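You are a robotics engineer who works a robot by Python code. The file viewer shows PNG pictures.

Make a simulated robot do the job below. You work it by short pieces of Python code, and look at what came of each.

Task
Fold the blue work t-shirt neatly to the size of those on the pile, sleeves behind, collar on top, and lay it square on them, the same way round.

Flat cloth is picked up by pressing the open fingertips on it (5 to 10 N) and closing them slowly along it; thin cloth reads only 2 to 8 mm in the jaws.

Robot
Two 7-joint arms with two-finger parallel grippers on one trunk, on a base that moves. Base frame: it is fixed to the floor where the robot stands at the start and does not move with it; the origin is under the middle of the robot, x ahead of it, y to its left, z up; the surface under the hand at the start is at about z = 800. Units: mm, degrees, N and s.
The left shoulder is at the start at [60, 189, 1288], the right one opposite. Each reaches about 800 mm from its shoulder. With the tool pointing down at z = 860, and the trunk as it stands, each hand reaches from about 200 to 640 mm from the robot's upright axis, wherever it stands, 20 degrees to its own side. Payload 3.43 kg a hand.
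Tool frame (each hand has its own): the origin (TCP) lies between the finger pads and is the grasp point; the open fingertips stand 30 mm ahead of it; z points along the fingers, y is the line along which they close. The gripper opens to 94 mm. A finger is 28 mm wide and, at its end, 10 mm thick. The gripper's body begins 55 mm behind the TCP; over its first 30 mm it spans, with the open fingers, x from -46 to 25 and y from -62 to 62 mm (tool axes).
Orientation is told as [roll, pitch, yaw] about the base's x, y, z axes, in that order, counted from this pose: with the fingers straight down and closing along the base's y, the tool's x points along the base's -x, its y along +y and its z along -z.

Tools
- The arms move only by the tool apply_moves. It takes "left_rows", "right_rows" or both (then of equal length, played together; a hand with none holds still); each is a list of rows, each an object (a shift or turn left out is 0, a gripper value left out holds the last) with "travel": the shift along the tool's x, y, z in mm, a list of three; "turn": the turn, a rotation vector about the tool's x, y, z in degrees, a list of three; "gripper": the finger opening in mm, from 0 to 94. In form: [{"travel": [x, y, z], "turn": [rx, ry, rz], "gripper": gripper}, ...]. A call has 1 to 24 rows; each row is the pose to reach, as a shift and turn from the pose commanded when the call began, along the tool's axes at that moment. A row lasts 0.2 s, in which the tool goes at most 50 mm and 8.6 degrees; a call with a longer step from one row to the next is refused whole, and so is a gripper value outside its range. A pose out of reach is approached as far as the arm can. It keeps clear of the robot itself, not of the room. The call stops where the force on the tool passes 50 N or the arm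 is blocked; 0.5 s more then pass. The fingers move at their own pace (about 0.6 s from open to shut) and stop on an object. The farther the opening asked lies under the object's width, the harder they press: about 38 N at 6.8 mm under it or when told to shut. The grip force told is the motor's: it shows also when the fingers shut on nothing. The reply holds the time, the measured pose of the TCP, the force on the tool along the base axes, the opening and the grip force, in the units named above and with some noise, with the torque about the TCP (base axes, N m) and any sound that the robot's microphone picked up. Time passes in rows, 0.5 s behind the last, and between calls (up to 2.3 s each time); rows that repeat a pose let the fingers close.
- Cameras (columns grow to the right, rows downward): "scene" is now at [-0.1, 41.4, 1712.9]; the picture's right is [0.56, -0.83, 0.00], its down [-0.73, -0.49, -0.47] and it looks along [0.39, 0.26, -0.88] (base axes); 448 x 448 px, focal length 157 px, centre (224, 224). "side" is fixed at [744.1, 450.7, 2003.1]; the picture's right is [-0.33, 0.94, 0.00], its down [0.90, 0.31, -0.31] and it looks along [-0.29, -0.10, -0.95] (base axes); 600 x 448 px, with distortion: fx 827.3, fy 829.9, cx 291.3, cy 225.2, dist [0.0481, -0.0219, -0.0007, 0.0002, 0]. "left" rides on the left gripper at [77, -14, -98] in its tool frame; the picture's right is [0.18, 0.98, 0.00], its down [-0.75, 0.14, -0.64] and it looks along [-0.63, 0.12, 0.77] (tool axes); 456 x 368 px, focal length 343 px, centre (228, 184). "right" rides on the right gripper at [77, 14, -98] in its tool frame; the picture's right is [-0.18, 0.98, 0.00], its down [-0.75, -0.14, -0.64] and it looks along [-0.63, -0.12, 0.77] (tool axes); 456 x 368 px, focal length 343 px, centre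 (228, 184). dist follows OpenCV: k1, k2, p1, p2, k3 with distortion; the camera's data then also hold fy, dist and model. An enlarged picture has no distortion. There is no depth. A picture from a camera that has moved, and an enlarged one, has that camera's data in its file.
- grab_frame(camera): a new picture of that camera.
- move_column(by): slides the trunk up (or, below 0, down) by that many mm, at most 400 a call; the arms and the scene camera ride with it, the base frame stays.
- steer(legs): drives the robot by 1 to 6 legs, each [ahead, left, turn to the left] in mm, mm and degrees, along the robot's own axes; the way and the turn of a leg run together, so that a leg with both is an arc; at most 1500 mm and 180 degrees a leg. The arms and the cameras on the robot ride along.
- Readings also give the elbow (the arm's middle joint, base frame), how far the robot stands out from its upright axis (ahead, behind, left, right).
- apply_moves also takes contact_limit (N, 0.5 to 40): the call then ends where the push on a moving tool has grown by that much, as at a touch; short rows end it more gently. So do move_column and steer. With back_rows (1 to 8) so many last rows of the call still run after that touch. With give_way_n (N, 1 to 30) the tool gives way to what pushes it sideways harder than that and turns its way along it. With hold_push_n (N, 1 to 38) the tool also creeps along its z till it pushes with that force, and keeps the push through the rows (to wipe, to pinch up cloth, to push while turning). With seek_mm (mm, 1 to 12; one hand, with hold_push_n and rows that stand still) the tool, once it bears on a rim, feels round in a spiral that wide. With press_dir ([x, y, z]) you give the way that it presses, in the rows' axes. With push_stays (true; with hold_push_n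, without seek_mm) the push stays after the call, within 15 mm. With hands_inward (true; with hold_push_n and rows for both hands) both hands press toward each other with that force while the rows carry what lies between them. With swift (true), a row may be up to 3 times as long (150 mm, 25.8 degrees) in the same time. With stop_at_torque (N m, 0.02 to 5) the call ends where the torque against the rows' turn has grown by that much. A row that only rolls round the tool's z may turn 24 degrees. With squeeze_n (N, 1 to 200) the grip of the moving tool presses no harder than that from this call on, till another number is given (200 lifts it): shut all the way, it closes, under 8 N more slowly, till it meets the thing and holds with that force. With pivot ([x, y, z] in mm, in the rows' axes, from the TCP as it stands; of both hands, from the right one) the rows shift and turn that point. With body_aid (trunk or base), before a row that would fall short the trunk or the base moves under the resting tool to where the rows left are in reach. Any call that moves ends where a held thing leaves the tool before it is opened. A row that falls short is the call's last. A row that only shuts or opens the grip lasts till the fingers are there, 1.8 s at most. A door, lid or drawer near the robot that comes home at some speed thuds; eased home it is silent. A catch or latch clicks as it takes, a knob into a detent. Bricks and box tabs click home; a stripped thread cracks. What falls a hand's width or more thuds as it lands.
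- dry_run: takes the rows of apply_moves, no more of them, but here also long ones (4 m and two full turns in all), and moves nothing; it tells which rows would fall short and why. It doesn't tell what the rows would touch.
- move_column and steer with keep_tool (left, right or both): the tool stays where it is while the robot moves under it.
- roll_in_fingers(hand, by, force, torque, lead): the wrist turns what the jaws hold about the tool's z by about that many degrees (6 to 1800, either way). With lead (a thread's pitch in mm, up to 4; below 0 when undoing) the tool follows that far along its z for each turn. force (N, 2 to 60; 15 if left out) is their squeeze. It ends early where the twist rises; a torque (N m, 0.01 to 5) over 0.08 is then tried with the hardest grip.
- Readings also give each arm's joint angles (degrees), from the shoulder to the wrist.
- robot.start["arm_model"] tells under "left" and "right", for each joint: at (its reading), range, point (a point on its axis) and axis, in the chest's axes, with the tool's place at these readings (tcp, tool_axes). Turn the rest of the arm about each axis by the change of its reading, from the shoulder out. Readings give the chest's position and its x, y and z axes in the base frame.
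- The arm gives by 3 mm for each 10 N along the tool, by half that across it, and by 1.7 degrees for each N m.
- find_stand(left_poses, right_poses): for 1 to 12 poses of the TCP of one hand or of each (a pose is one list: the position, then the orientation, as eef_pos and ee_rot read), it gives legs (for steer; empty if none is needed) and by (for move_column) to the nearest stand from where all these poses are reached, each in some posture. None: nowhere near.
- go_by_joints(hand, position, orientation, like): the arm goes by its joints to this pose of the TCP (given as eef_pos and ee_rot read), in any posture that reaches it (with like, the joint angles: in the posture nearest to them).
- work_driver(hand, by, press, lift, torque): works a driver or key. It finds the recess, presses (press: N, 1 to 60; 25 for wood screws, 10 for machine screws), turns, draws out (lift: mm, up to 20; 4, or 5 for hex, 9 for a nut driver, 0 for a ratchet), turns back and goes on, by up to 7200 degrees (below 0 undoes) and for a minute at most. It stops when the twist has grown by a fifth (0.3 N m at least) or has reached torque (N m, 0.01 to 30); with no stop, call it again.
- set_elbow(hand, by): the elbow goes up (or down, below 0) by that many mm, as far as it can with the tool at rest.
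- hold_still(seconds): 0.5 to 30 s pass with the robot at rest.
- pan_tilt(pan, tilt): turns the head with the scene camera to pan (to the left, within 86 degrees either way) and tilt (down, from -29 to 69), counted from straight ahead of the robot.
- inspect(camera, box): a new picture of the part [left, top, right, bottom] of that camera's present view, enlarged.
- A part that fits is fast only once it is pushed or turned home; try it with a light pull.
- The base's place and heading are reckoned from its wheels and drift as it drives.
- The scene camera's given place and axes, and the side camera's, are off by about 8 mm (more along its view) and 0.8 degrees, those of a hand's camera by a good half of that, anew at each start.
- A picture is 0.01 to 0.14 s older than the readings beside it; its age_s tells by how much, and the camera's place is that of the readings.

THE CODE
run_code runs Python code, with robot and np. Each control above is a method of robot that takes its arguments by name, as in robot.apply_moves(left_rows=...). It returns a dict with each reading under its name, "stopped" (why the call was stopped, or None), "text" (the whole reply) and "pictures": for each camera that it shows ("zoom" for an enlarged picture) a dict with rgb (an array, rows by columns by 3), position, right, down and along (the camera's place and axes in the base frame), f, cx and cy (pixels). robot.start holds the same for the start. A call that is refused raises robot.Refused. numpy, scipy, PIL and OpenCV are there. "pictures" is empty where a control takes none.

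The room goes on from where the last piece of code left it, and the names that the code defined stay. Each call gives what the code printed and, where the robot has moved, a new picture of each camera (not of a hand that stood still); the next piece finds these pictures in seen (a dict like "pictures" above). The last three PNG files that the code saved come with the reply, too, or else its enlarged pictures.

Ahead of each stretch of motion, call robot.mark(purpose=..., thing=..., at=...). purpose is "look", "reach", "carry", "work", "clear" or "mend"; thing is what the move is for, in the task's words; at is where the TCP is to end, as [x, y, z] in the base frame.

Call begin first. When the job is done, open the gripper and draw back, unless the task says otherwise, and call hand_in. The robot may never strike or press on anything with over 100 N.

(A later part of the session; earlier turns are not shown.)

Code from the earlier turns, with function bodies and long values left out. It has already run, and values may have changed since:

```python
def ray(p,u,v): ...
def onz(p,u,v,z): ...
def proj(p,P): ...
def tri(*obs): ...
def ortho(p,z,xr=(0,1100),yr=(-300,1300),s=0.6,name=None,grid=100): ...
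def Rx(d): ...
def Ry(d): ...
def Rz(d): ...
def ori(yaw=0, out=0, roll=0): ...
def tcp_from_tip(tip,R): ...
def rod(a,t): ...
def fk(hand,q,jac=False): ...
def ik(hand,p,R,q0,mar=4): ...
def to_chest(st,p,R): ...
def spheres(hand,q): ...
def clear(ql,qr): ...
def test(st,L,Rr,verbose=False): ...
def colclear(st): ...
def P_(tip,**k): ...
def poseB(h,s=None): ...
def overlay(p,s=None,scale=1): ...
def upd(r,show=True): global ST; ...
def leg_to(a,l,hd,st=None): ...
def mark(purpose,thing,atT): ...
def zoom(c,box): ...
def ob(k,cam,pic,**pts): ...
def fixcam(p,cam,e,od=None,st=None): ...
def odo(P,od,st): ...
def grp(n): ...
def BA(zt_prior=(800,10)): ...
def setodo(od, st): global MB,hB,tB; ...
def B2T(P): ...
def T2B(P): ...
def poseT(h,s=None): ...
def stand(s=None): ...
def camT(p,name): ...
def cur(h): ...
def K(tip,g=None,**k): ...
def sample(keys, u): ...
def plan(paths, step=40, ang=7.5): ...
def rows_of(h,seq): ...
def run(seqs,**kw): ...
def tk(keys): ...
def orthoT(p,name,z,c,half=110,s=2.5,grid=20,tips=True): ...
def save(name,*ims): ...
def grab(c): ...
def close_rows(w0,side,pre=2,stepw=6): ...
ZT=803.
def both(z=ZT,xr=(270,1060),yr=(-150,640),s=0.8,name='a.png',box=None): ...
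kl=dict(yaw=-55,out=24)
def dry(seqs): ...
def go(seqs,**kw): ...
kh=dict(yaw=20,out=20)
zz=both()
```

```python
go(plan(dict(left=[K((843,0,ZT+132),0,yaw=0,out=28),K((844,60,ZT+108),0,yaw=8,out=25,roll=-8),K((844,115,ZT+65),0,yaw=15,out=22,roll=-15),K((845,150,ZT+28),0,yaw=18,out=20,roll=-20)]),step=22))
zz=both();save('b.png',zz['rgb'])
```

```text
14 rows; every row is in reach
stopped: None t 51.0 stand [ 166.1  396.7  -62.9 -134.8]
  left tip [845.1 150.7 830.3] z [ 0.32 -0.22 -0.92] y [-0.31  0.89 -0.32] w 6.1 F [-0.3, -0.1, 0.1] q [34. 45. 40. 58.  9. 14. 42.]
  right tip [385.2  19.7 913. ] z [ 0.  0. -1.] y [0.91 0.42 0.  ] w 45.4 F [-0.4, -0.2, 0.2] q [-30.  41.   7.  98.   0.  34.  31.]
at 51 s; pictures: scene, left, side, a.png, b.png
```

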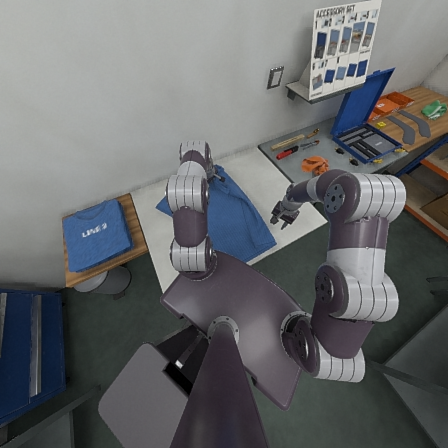

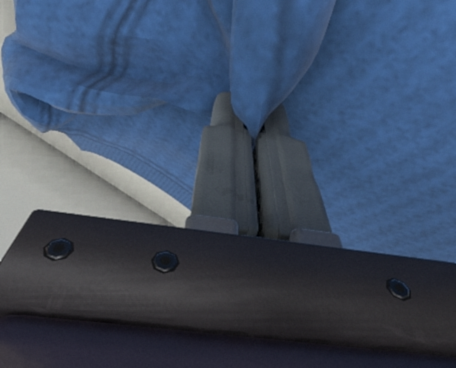

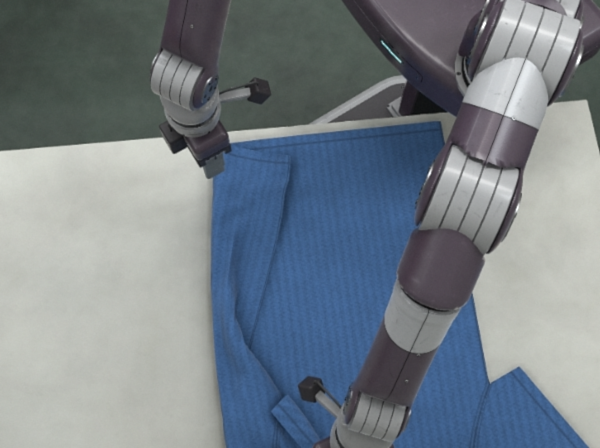

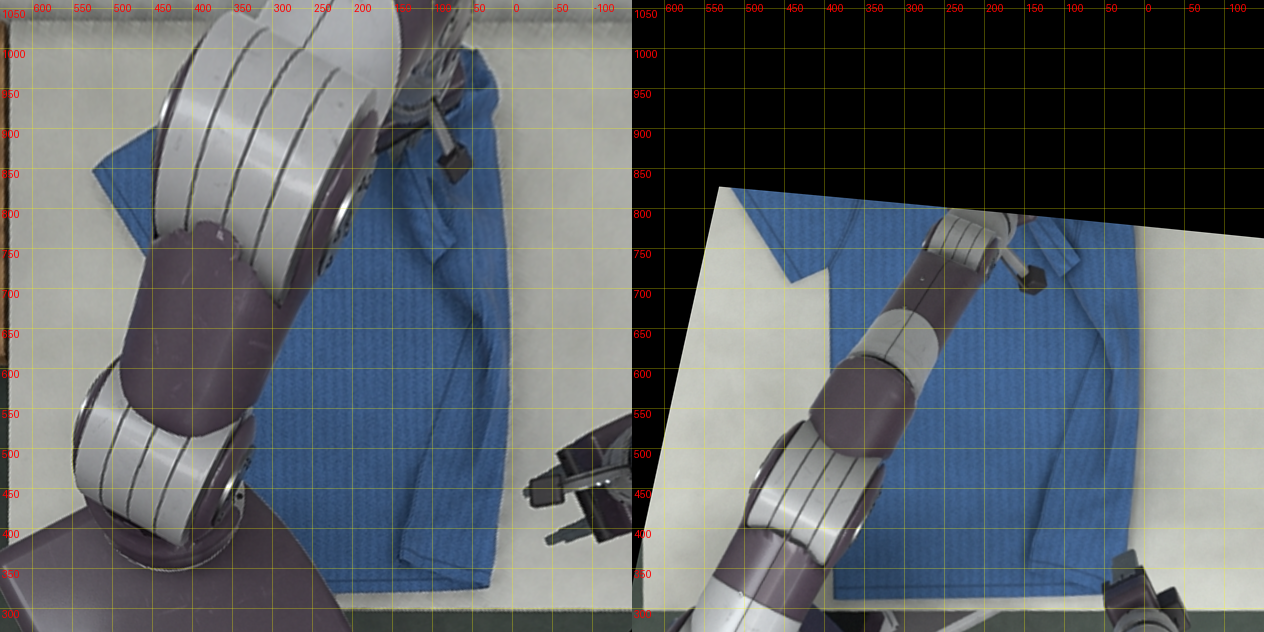

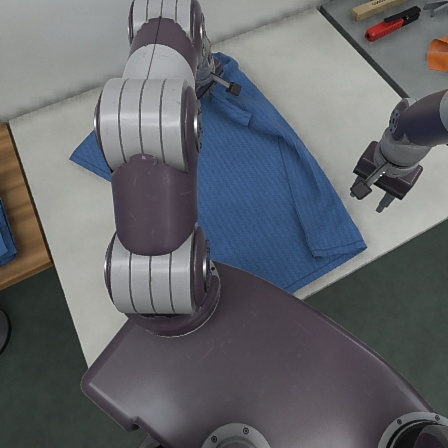

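```python
save('a.png',zoom('side',[195,125,345,237])['rgb'],zoom('side',[195,235,345,347])['rgb'])
save('b.png',zoom('side',[195,336,345,448])['rgb'],zoom('scene',[215,190,290,265])['rgb'])
save('c.png',zoom('scene',[185,150,260,225])['rgb'],zoom('left',[0,0,256,206])['rgb'])
```

```text
at 51 s; pictures: a.png, b.png, c.png
```

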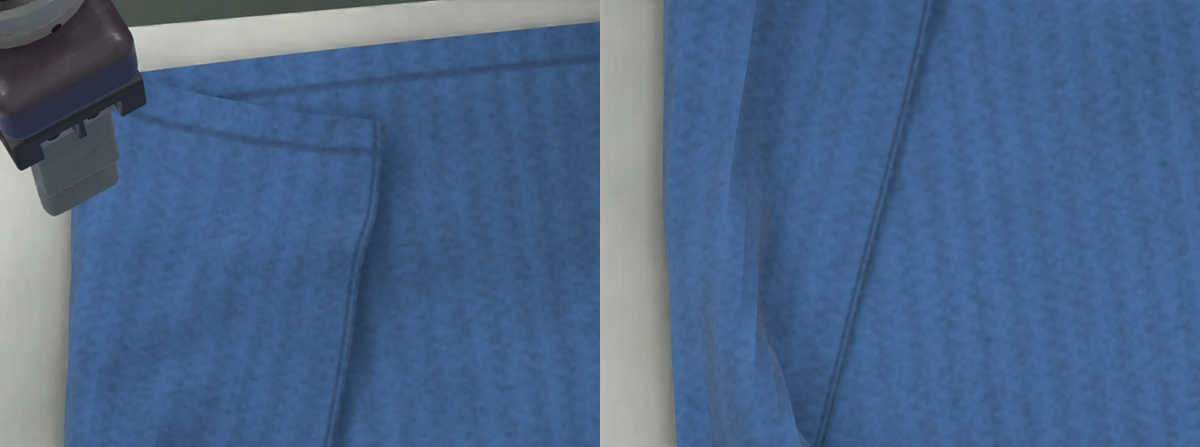

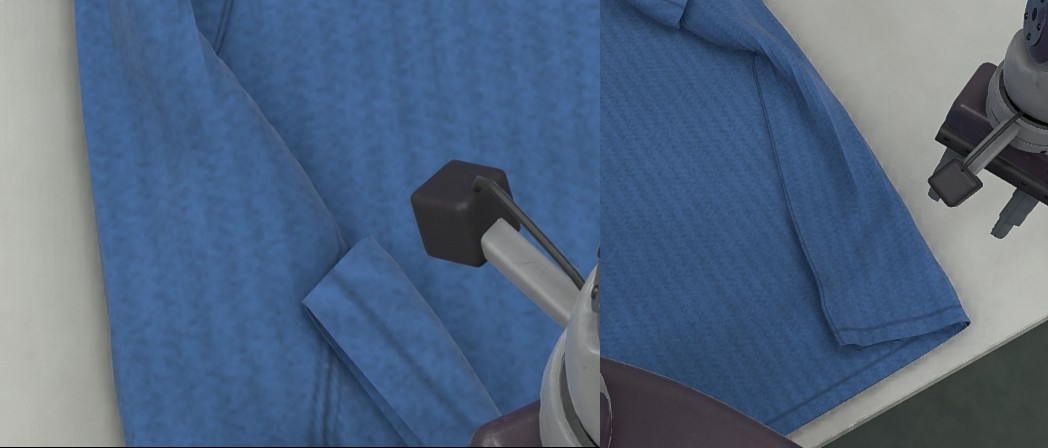

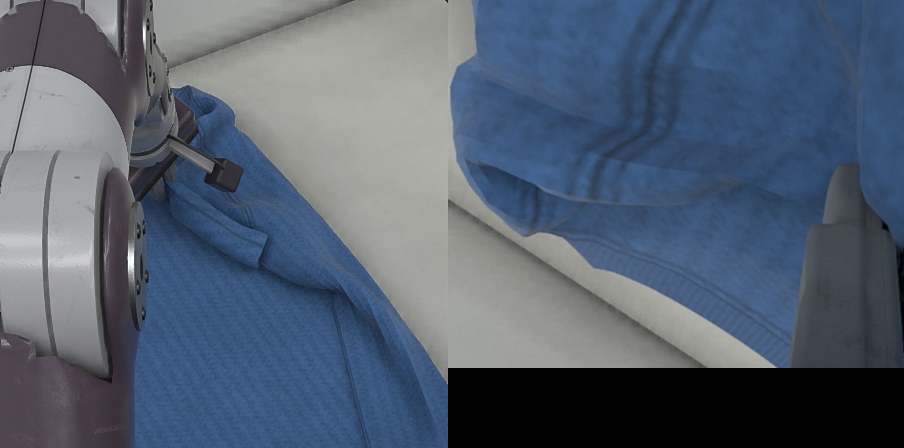

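```python
mark('mend','take the hem corner of the right flap again',tcp_from_tip((380,110,ZT+5),ori()))
go(plan(dict(right=[K((382,120,ZT+45),48,yaw=-5),K((382,129,ZT+14),48,yaw=0)]),step=35))
save('a.png',orthoT(grab('right'),'right',810,(390,110),half=100,s=2.5))
```

```text
10 rows; every row is in reach
stopped: None t 53.6 stand [ 166.1  396.7  -62.9 -134.8]
  left tip [845.5 150.2 830.9] z [ 0.33 -0.22 -0.92] y [-0.31  0.89 -0.33] w 6.1 F [0.2, -0.2, -0.1] q [34. 45. 40. 59.  9. 13. 42.]
  right tip [381.6 128.5 816.8] z [-0.   -0.01 -1.  ] y [-0.01  1.   -0.01] w 48.4 F [-0.1, 0.1, 0.1] q [-44.  46.  16. 102.  -2.  15. -18.]
at 54 s; pictures: scene, right, side, a.png
```

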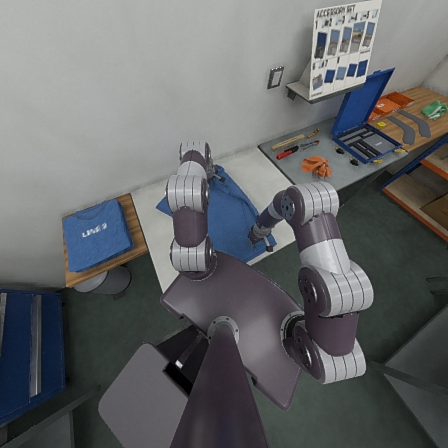

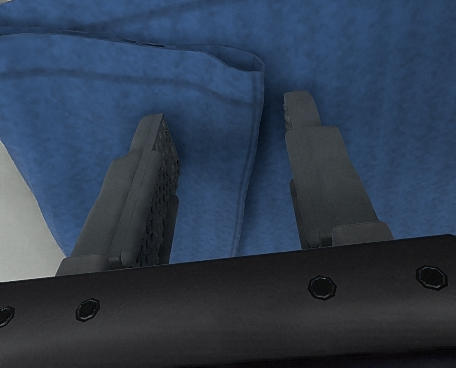

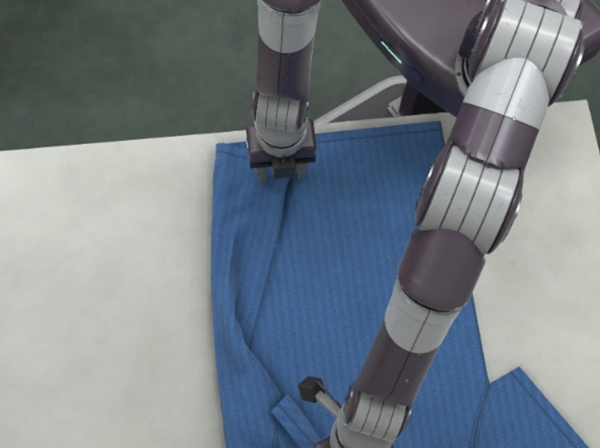

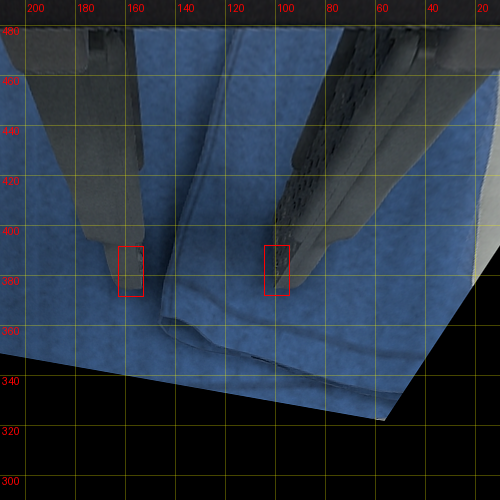

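```python
r=upd(robot.apply_moves(right_rows=close_rows(48,-1,pre=6),hold_push_n=3))
save('a.png',zoom('side',[195,125,345,237])['rgb'],zoom('right',[100,0,356,206])['rgb'])
```

```text
stopped: None t 56.7 stand [ 166.1  396.7  -62.9 -134.8]
  left tip [845.2 150.5 831.4] z [ 0.33 -0.22 -0.92] y [-0.31  0.89 -0.33] w 6.1 F [0.1, 0.0, -0.2] q [34. 45. 40. 59.  9. 13. 42.]
  right tip [381.5 106.5 807.2] z [-0.01 -0.   -1.  ] y [-0.01  1.   -0.  ] w 2.7 F [-0.5, 0.6, 2.2] q [-41.  49.  16.  99.  -1.  16. -22.]
at 57 s; pictures: scene, right, side, a.png
```

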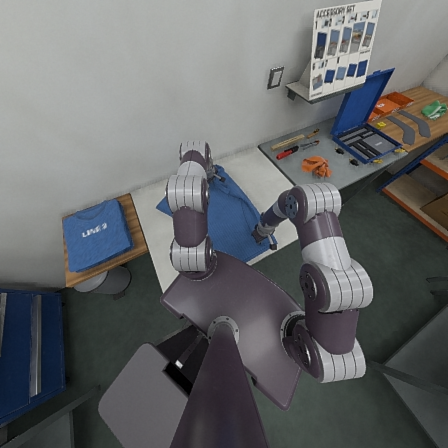

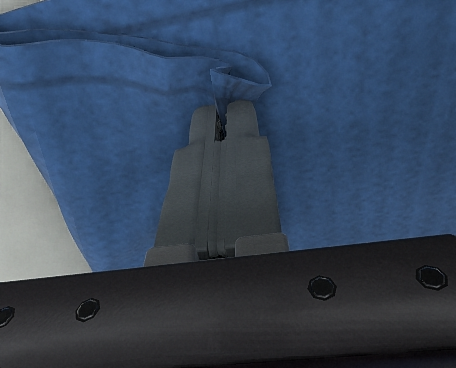

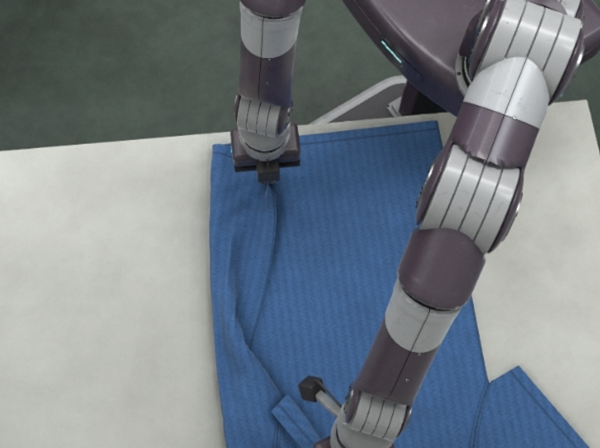

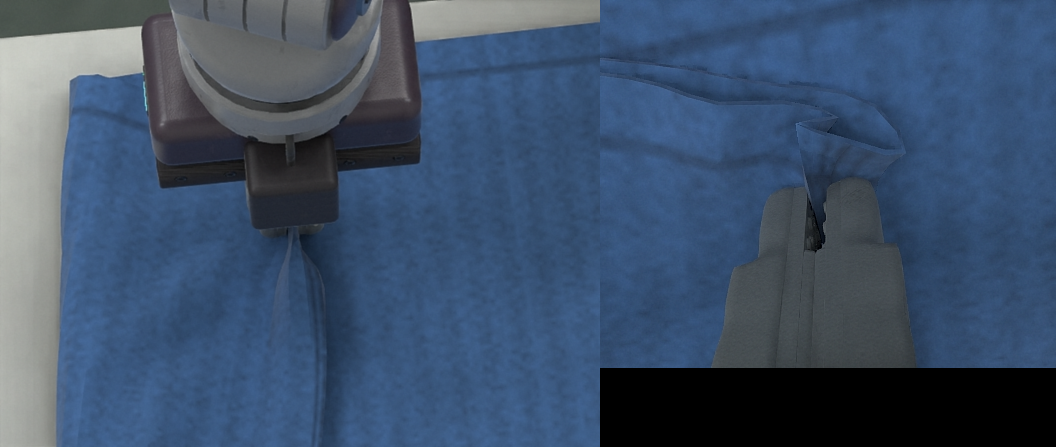

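```python
mark('mend','lay the right flap again on its fold line',tcp_from_tip((352,95,ZT+12),ori()))
go(plan(dict(left=[K((850,130,ZT+70),0,yaw=15,out=22,roll=-15),K((856,95,ZT+120),0,yaw=10,out=24,roll=-12),K((862,60,ZT+148),0,yaw=8,out=25,roll=-10)],
             right=[K((372,98,ZT+28),0),K((358,72,ZT+55),0),K((350,48,ZT+72),0)]),step=20))
zz=both();save('b.png',zz['rgb'])
```

```text
10 rows; every row is in reach
stopped: None t 59.2 stand [ 166.1  396.7  -62.9 -134.9]
  left tip [861.9  59.4 951.1] z [ 0.41 -0.1  -0.9 ] y [-0.14  0.98 -0.17] w 6.1 F [-0.3, 0.1, -0.4] q [ 23.  47.  26.  49. -18.  37.  63.]
  right tip [349.3  47.8 874.2] z [ 0.01 -0.   -1.  ] y [0. 1. 0.] w 2.7 F [0.2, 0.0, 0.0] q [-30.  38.  14. 105.   0.  22. -33.]
at 59 s; pictures: scene, right, left, side, a.png, b.png
```

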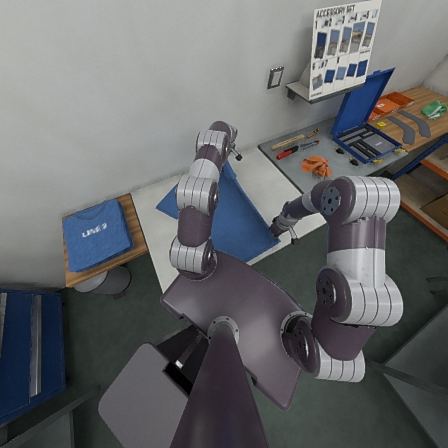

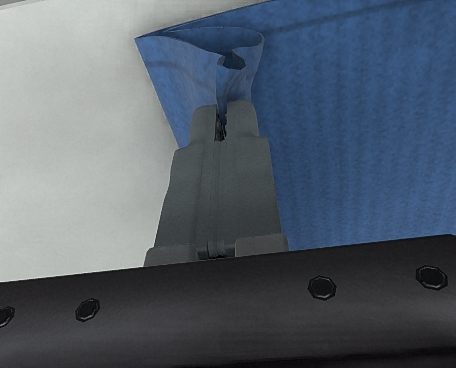

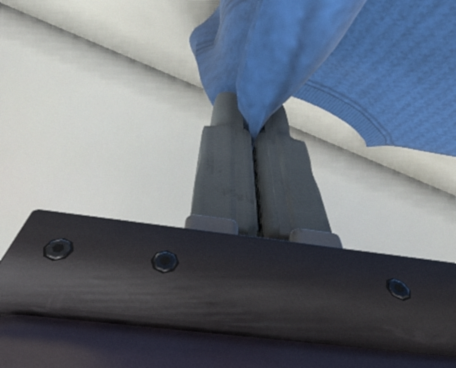

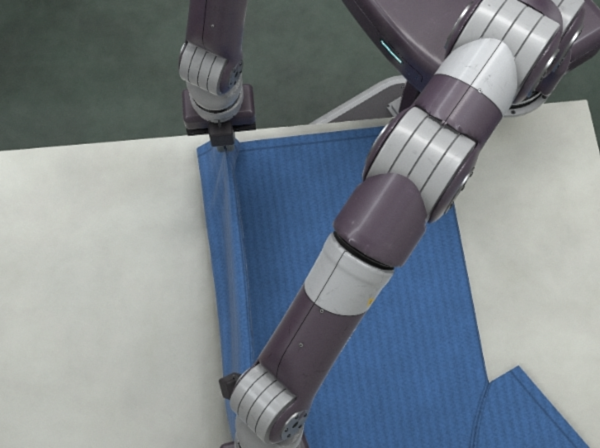

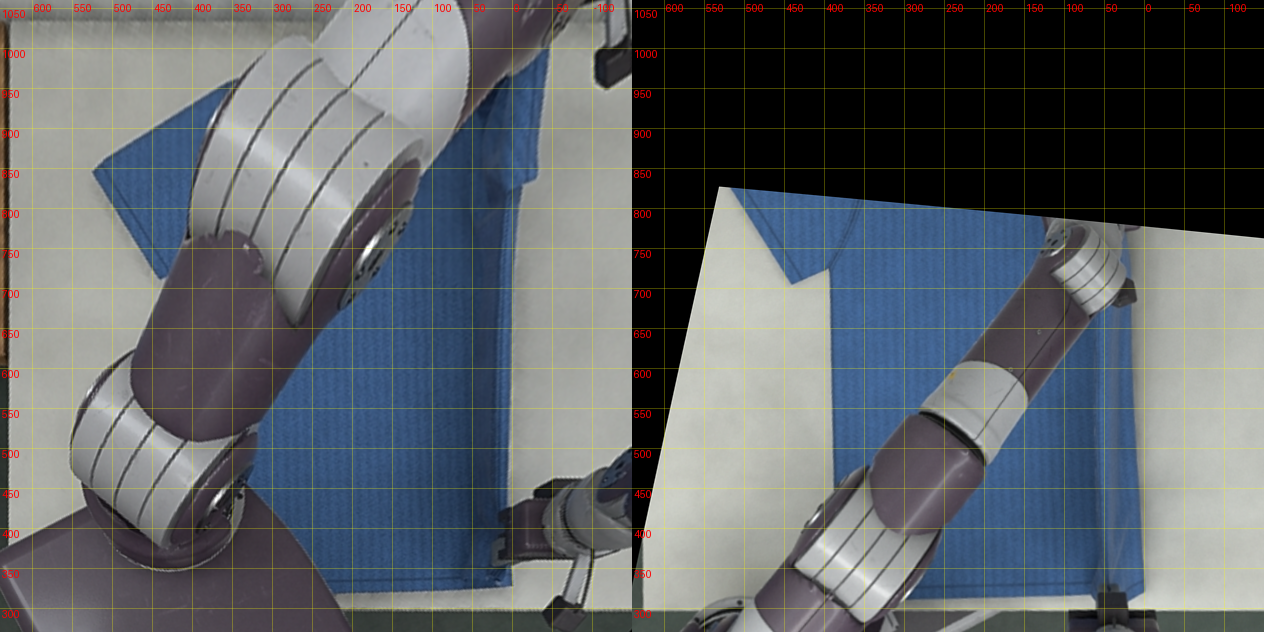

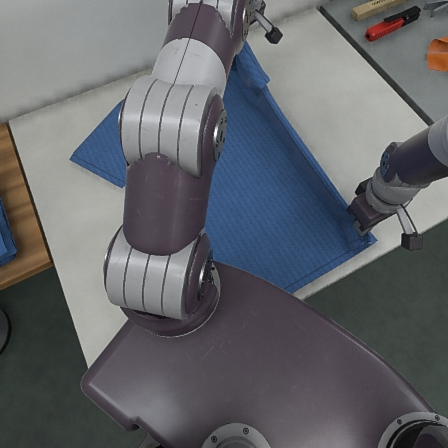

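```python
go(plan(dict(left=[K((862,105,ZT+105),0,yaw=12,out=23,roll=-15),K((862,140,ZT+58),0,yaw=16,out=21,roll=-22),K((862,158,ZT+24),0,yaw=18,out=20,roll=-25)],
             right=[K((348,72,ZT+52),0),K((347,90,ZT+30),0),K((347,97,ZT+12),0)]),step=18))
zz=both();save('b.png',zoom('scene',[185,150,260,225])['rgb'],zoom('side',[180,200,330,448])['rgb'])
```

```text
11 rows; every row is in reach
stopped: None t 62.5 stand [ 166.1  396.7  -62.9 -135. ]
  left tip [862.7 158.5 826.4] z [ 0.33 -0.3  -0.9 ] y [-0.31  0.86 -0.4 ] w 6.1 F [-0.1, 0.2, -0.4] q [38. 45. 46. 51. 32. 15. 18.]
  right tip [347.2  97.2 814.6] z [ 0.01 -0.   -1.  ] y [ 0.  1. -0.] w 2.3 F [0.3, 0.2, 0.4] q [-37.  44.  20. 105.   1.  11. -27.]
at 63 s; pictures: scene, right, left, side, a.png, b.png
```

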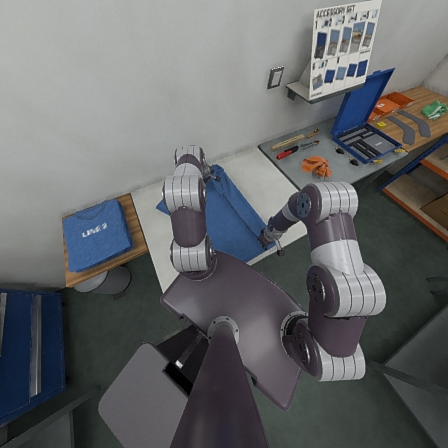

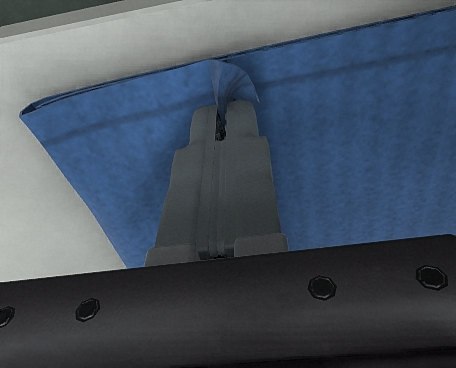

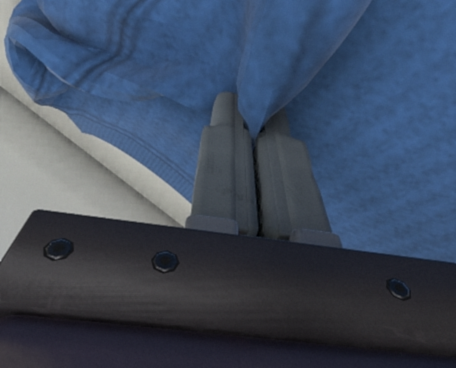

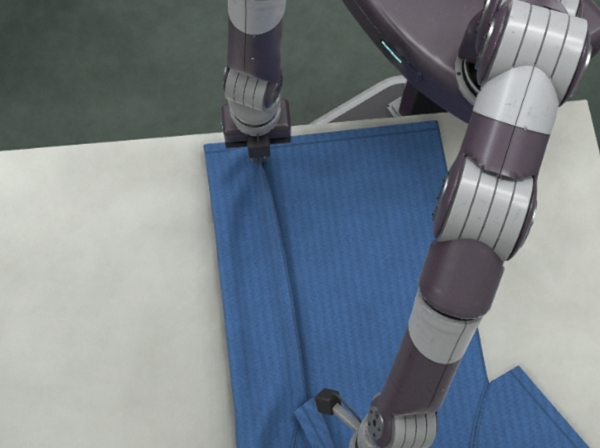

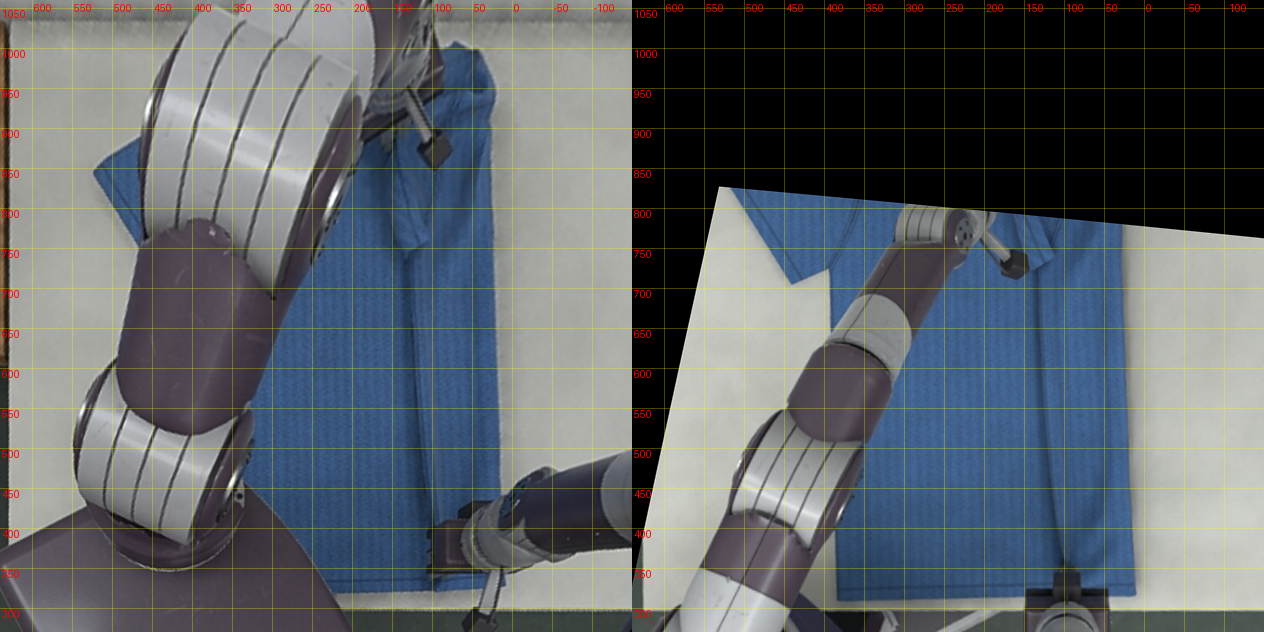

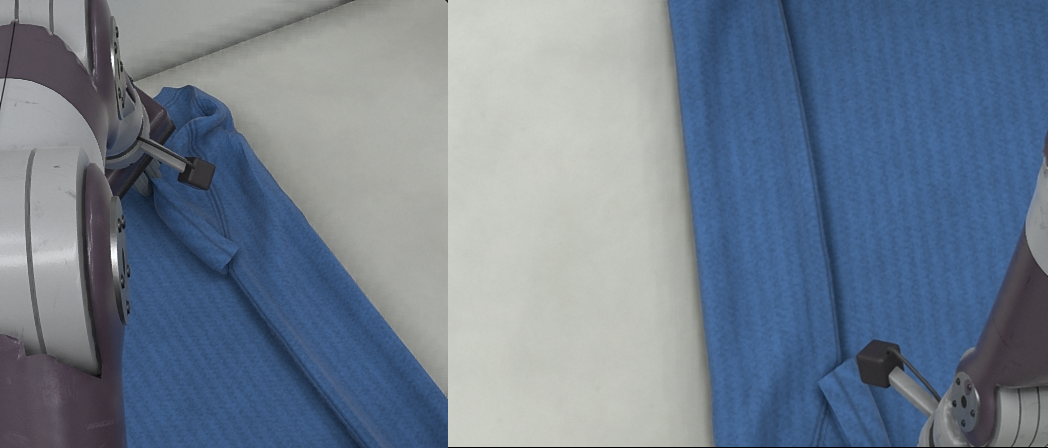

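```python
za_=zoom('left',[0,0,220,178]);zb_=zoom('scene',[196,152,236,192])
save('a.png',za_['rgb'],zb_['rgb'])
save('b.png',np.array(ortho(camT(za_,'left'),812,xr=(820,1040),yr=(-20,200),s=2.5,grid=20)),np.array(ortho(camT(zb_,'scene'),812,xr=(820,1040),yr=(-20,200),s=2.5,grid=20)))
```

```text
at 63 s; pictures: a.png, b.png
```

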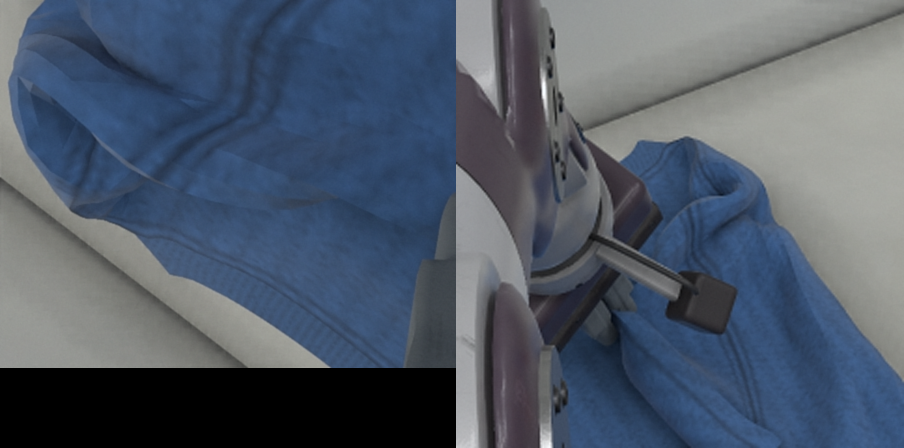

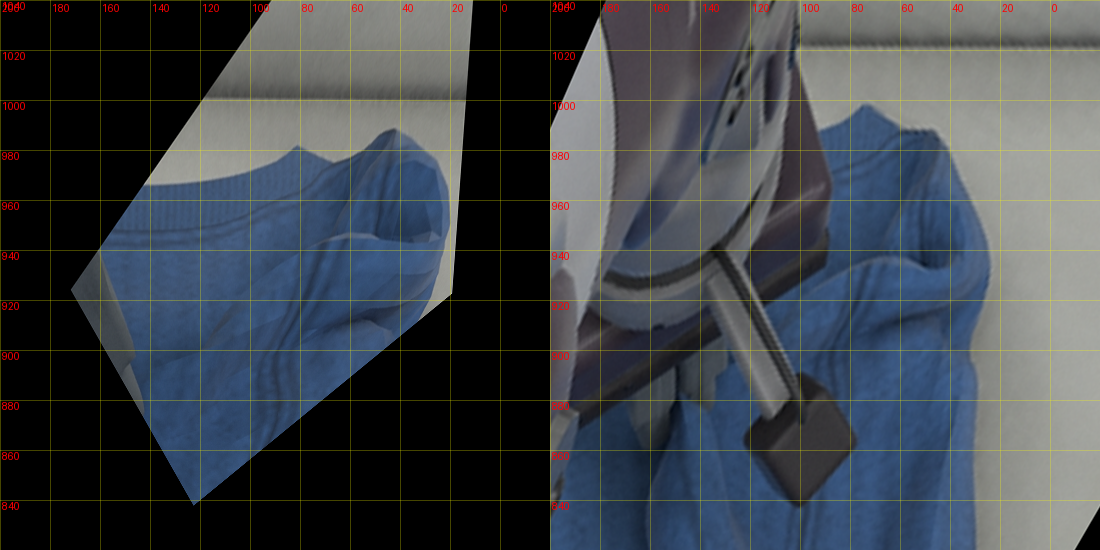

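```python
go(plan(dict(left=[K((852,166,ZT+36),0,yaw=18,out=20,roll=-25),K((842,178,ZT+30),0,yaw=18,out=20,roll=-28),K((840,182,ZT+22),0,yaw=18,out=20,roll=-30)]),step=12))
za_=zoom('left',[0,0,220,178]);zb_=zoom('scene',[196,152,246,202])
save('b.png',za_['rgb'],zb_['rgb'],np.array(ortho(camT(zb_,'scene'),810,xr=(800,1040),yr=(-20,200),s=2,grid=20)))
zz=both()
```

```text
5 rows; every row is in reach
stopped: None t 64.5 stand [ 166.1  396.7  -62.9 -135. ]
  left tip [840.1 182.2 825.7] z [ 0.32 -0.38 -0.87] y [-0.31  0.83 -0.47] w 6.1 F [0.0, 0.1, -0.1] q [42. 33. 68. 42. 52. 17. -4.]
  right tip [347.3  97.2 814.7] z [ 0.01 -0.   -1.  ] y [ 0.  1. -0.] w 2.3 F [0.3, 0.1, 0.1] q [-37.  44.  19. 105.   1.  11. -27.]
at 65 s; pictures: scene, left, side, b.png, a.png
```

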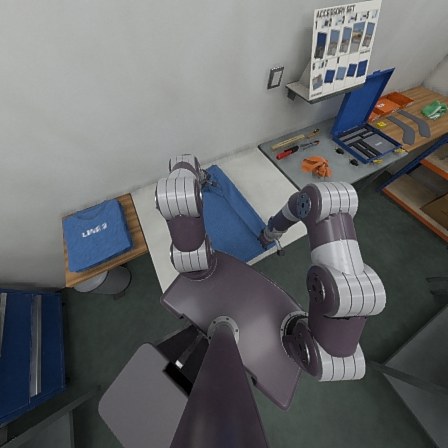

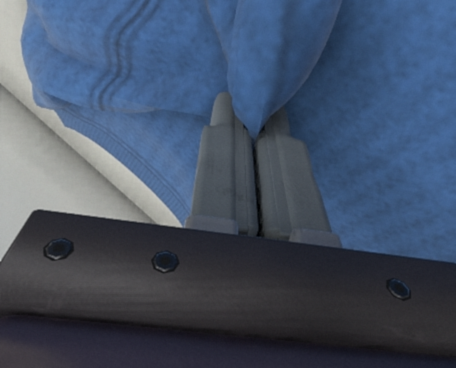

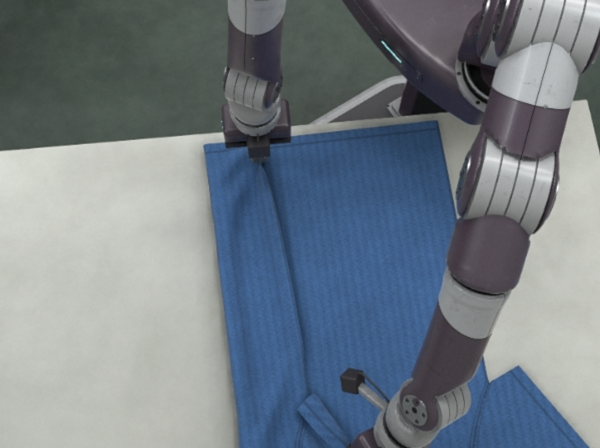

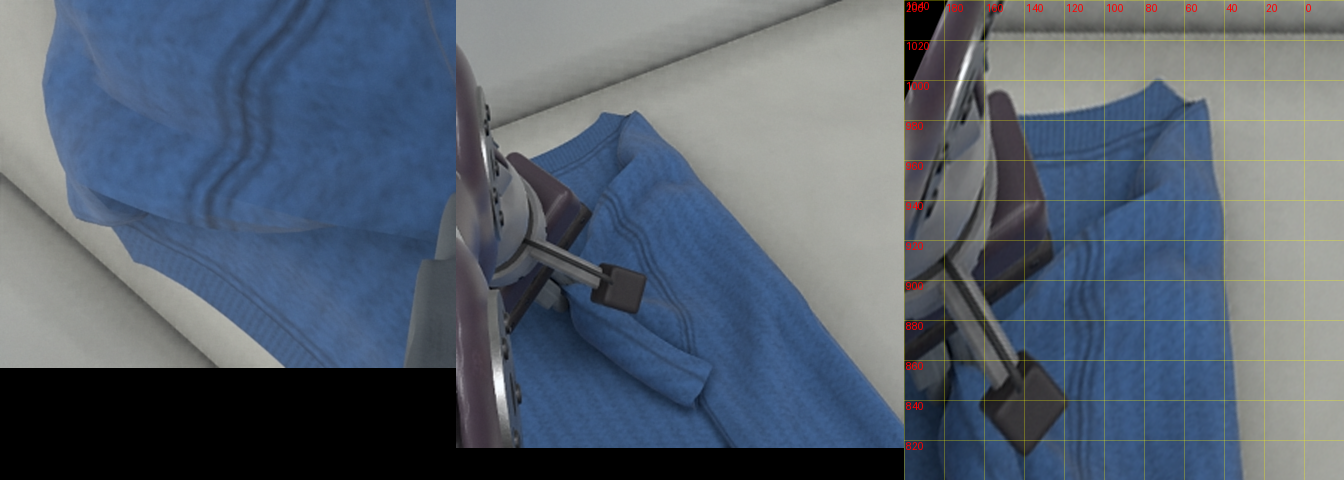

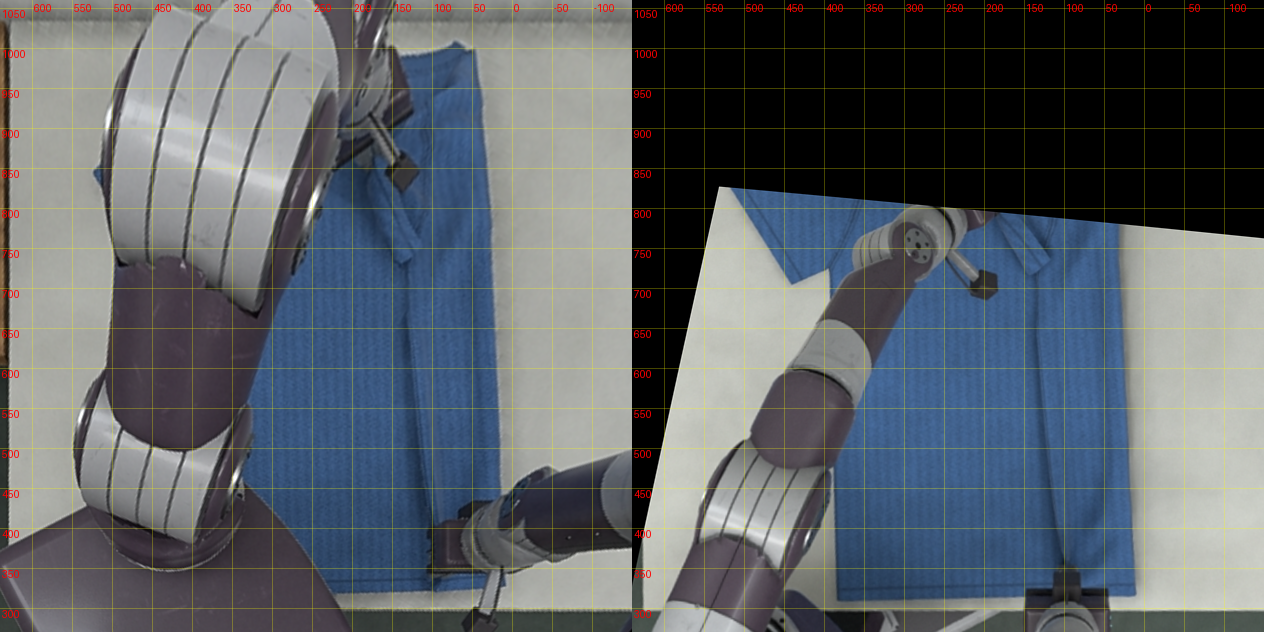

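```python
go(plan(dict(left=[K((845,140,ZT+75),0,yaw=15,out=22,roll=-20),K((847,70,ZT+122),0,yaw=10,out=25,roll=-10),K((847,0,ZT+130),0,yaw=5,out=28),K((847,-55,ZT+112),0,yaw=0,out=30,roll=3)],
             right=[K((347,80,ZT+42),0),K((347,46,ZT+70),0),K((347,5,ZT+76),0),K((347,-25,ZT+66),0)]),step=22))
zz=both();save('b.png',zz['rgb'])
```

```text
15 rows; left hand would fall short: row 13, 14, 15 (row 13: joint 6 at its end (1 is at the shoulder); short by 8.0 mm and 1.0 degrees; no clear posture reaches the last pose from here; it does with the base 100.0 mm ahead and 0.0 to the left; it does with the tool turned by [-24.0, -10.0, -15.0] degrees about the base axes; with body_aid the robot looks for a place from which the rows are in reach)
NOT RUN
at 65 s; pictures: scene, side, a.png, b.png
```

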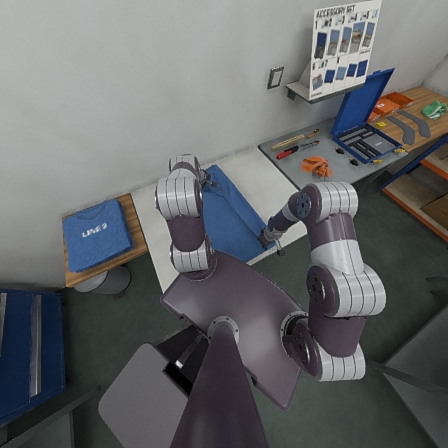

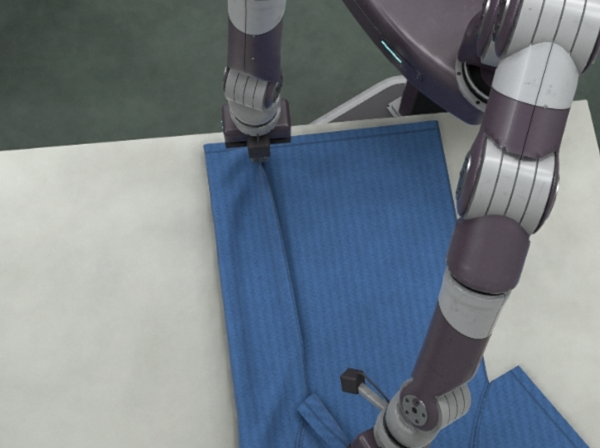

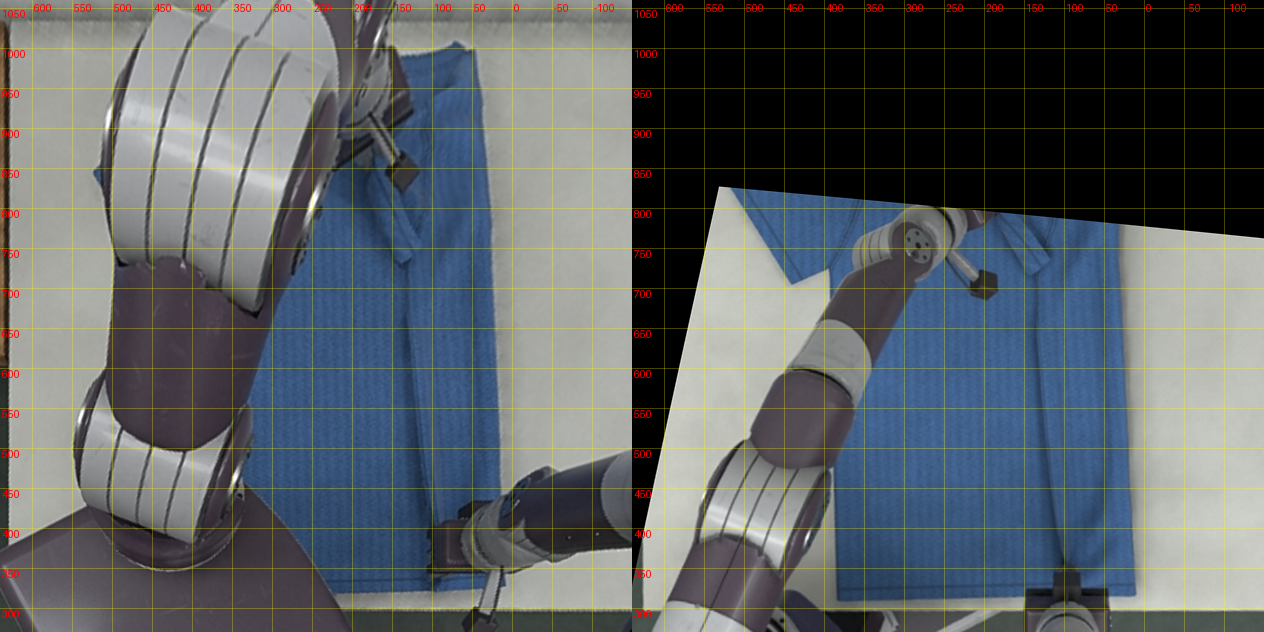

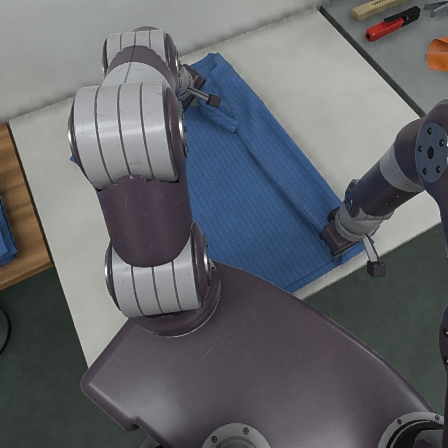

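```python
go(plan(dict(left=[K((845,140,ZT+75),0,yaw=15,out=22,roll=-24),K((847,70,ZT+122),0,yaw=10,out=26,roll=-18),K((847,0,ZT+130),0,yaw=5,out=30,roll=-14),K((847,-58,ZT+112),0,yaw=0,out=33,roll=-12)],
             right=[K((347,80,ZT+42),0),K((347,46,ZT+70),0),K((347,5,ZT+76),0),K((347,-25,ZT+66),0)]),step=22))
zz=both();save('b.png',zz['rgb'])
```

```text
15 rows; every row is in reach
stopped: None t 68.2 stand [ 166.1  396.7  -62.9 -135. ]
  left tip [848.2 -58.3 914.9] z [ 0.55 -0.18 -0.82] y [-0.    0.98 -0.21] w 6.1 F [-0.1, 0.1, -0.5] q [ 12.  68.  13.  35. -31.  37.  76.]
  right tip [347.3 -24.9 869. ] z [-0.01 -0.   -1.  ] y [-0.  1. -0.] w 2.3 F [-0.1, 0.4, 0.0] q [-22.  45.  12.  94.  -1.  29. -40.]
at 68 s; pictures: scene, right, left, side, a.png, b.png
```

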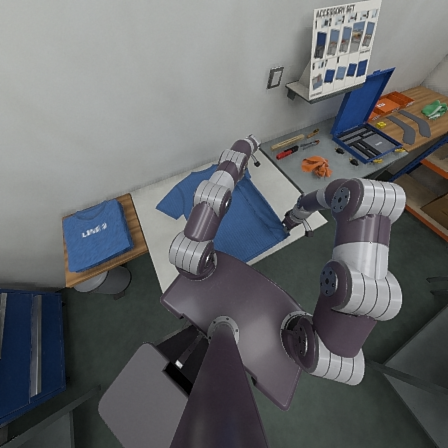

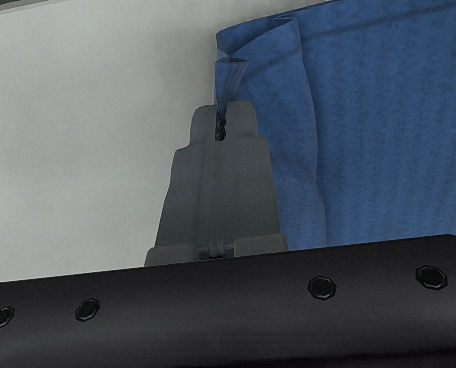

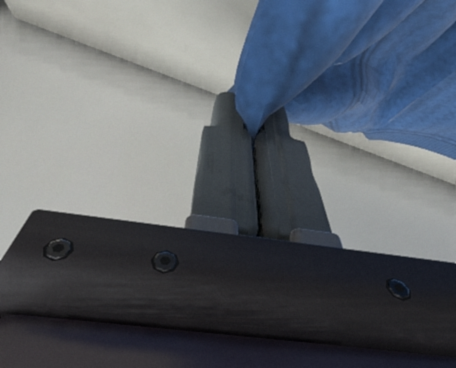

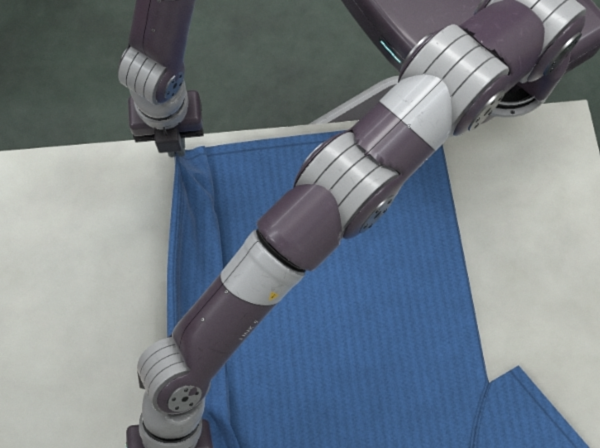

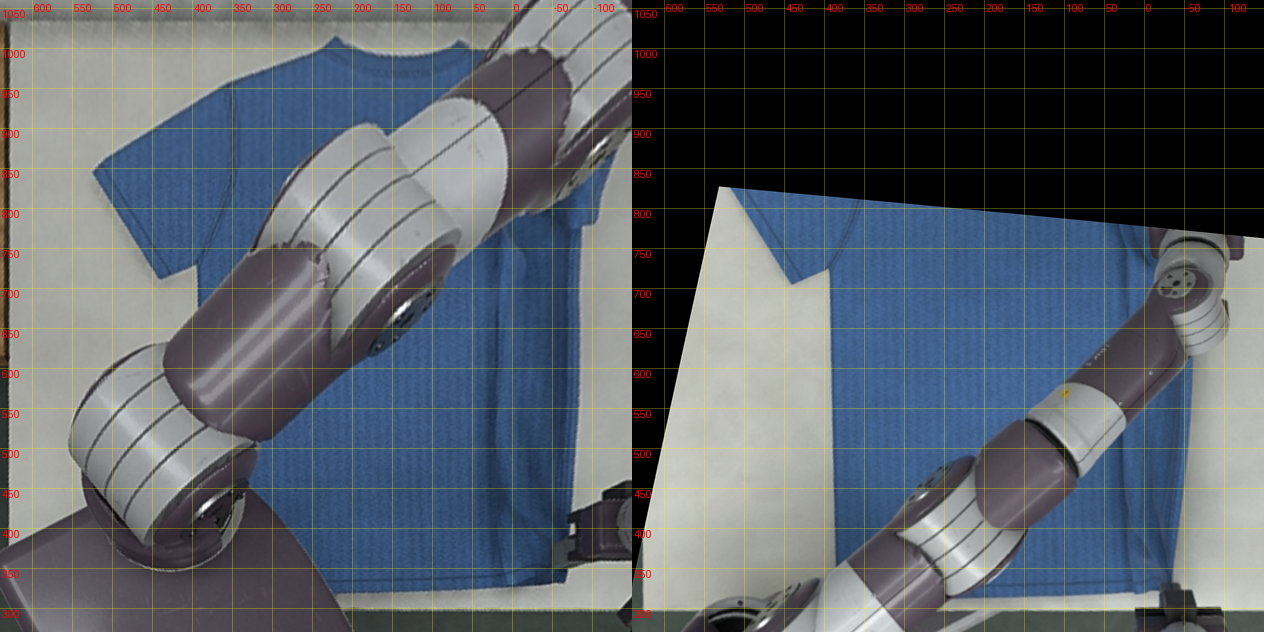

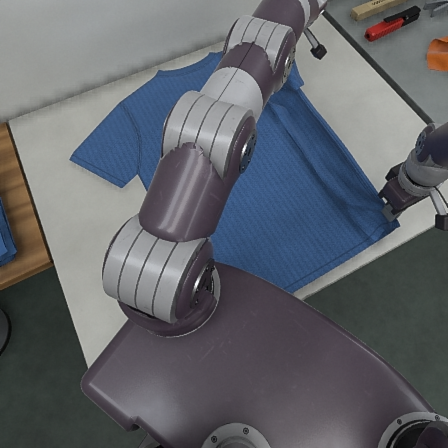

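```python
go(plan(dict(left=[K((847,0,ZT+122),0,yaw=5,out=30,roll=-14),K((847,60,ZT+105),0,yaw=10,out=26,roll=-18),K((846,112,ZT+62),0,yaw=15,out=22,roll=-24),K((845,139,ZT+24),0,yaw=18,out=20,roll=-28)],
             right=[K((347,10,ZT+73),0),K((347,50,ZT+63),0),K((347,82,ZT+36),0),K((347,99,ZT+12),0)]),step=20))
zz=both();save('b.png',zoom('scene',[190,150,260,220])['rgb'],zoom('side',[180,130,330,448])['rgb'])
```

```text
14 rows; every row is in reach
stopped: None t 72.4 stand [ 166.1  396.7  -62.9 -135. ]
  left tip [844.1 139.7 827.6] z [ 0.32 -0.35 -0.88] y [-0.31  0.84 -0.44] w 6.1 F [0.0, 0.1, 0.1] q [36. 42. 51. 51. 43. 14.  9.]
  right tip [347.5  99.3 814.5] z [ 0.  0. -1.] y [-0.  1.  0.] w 2.3 F [0.2, -0.1, -0.1] q [-37.  43.  21. 104.   0.  12. -26.]
at 73 s; pictures: scene, right, left, side, a.png, b.png
```

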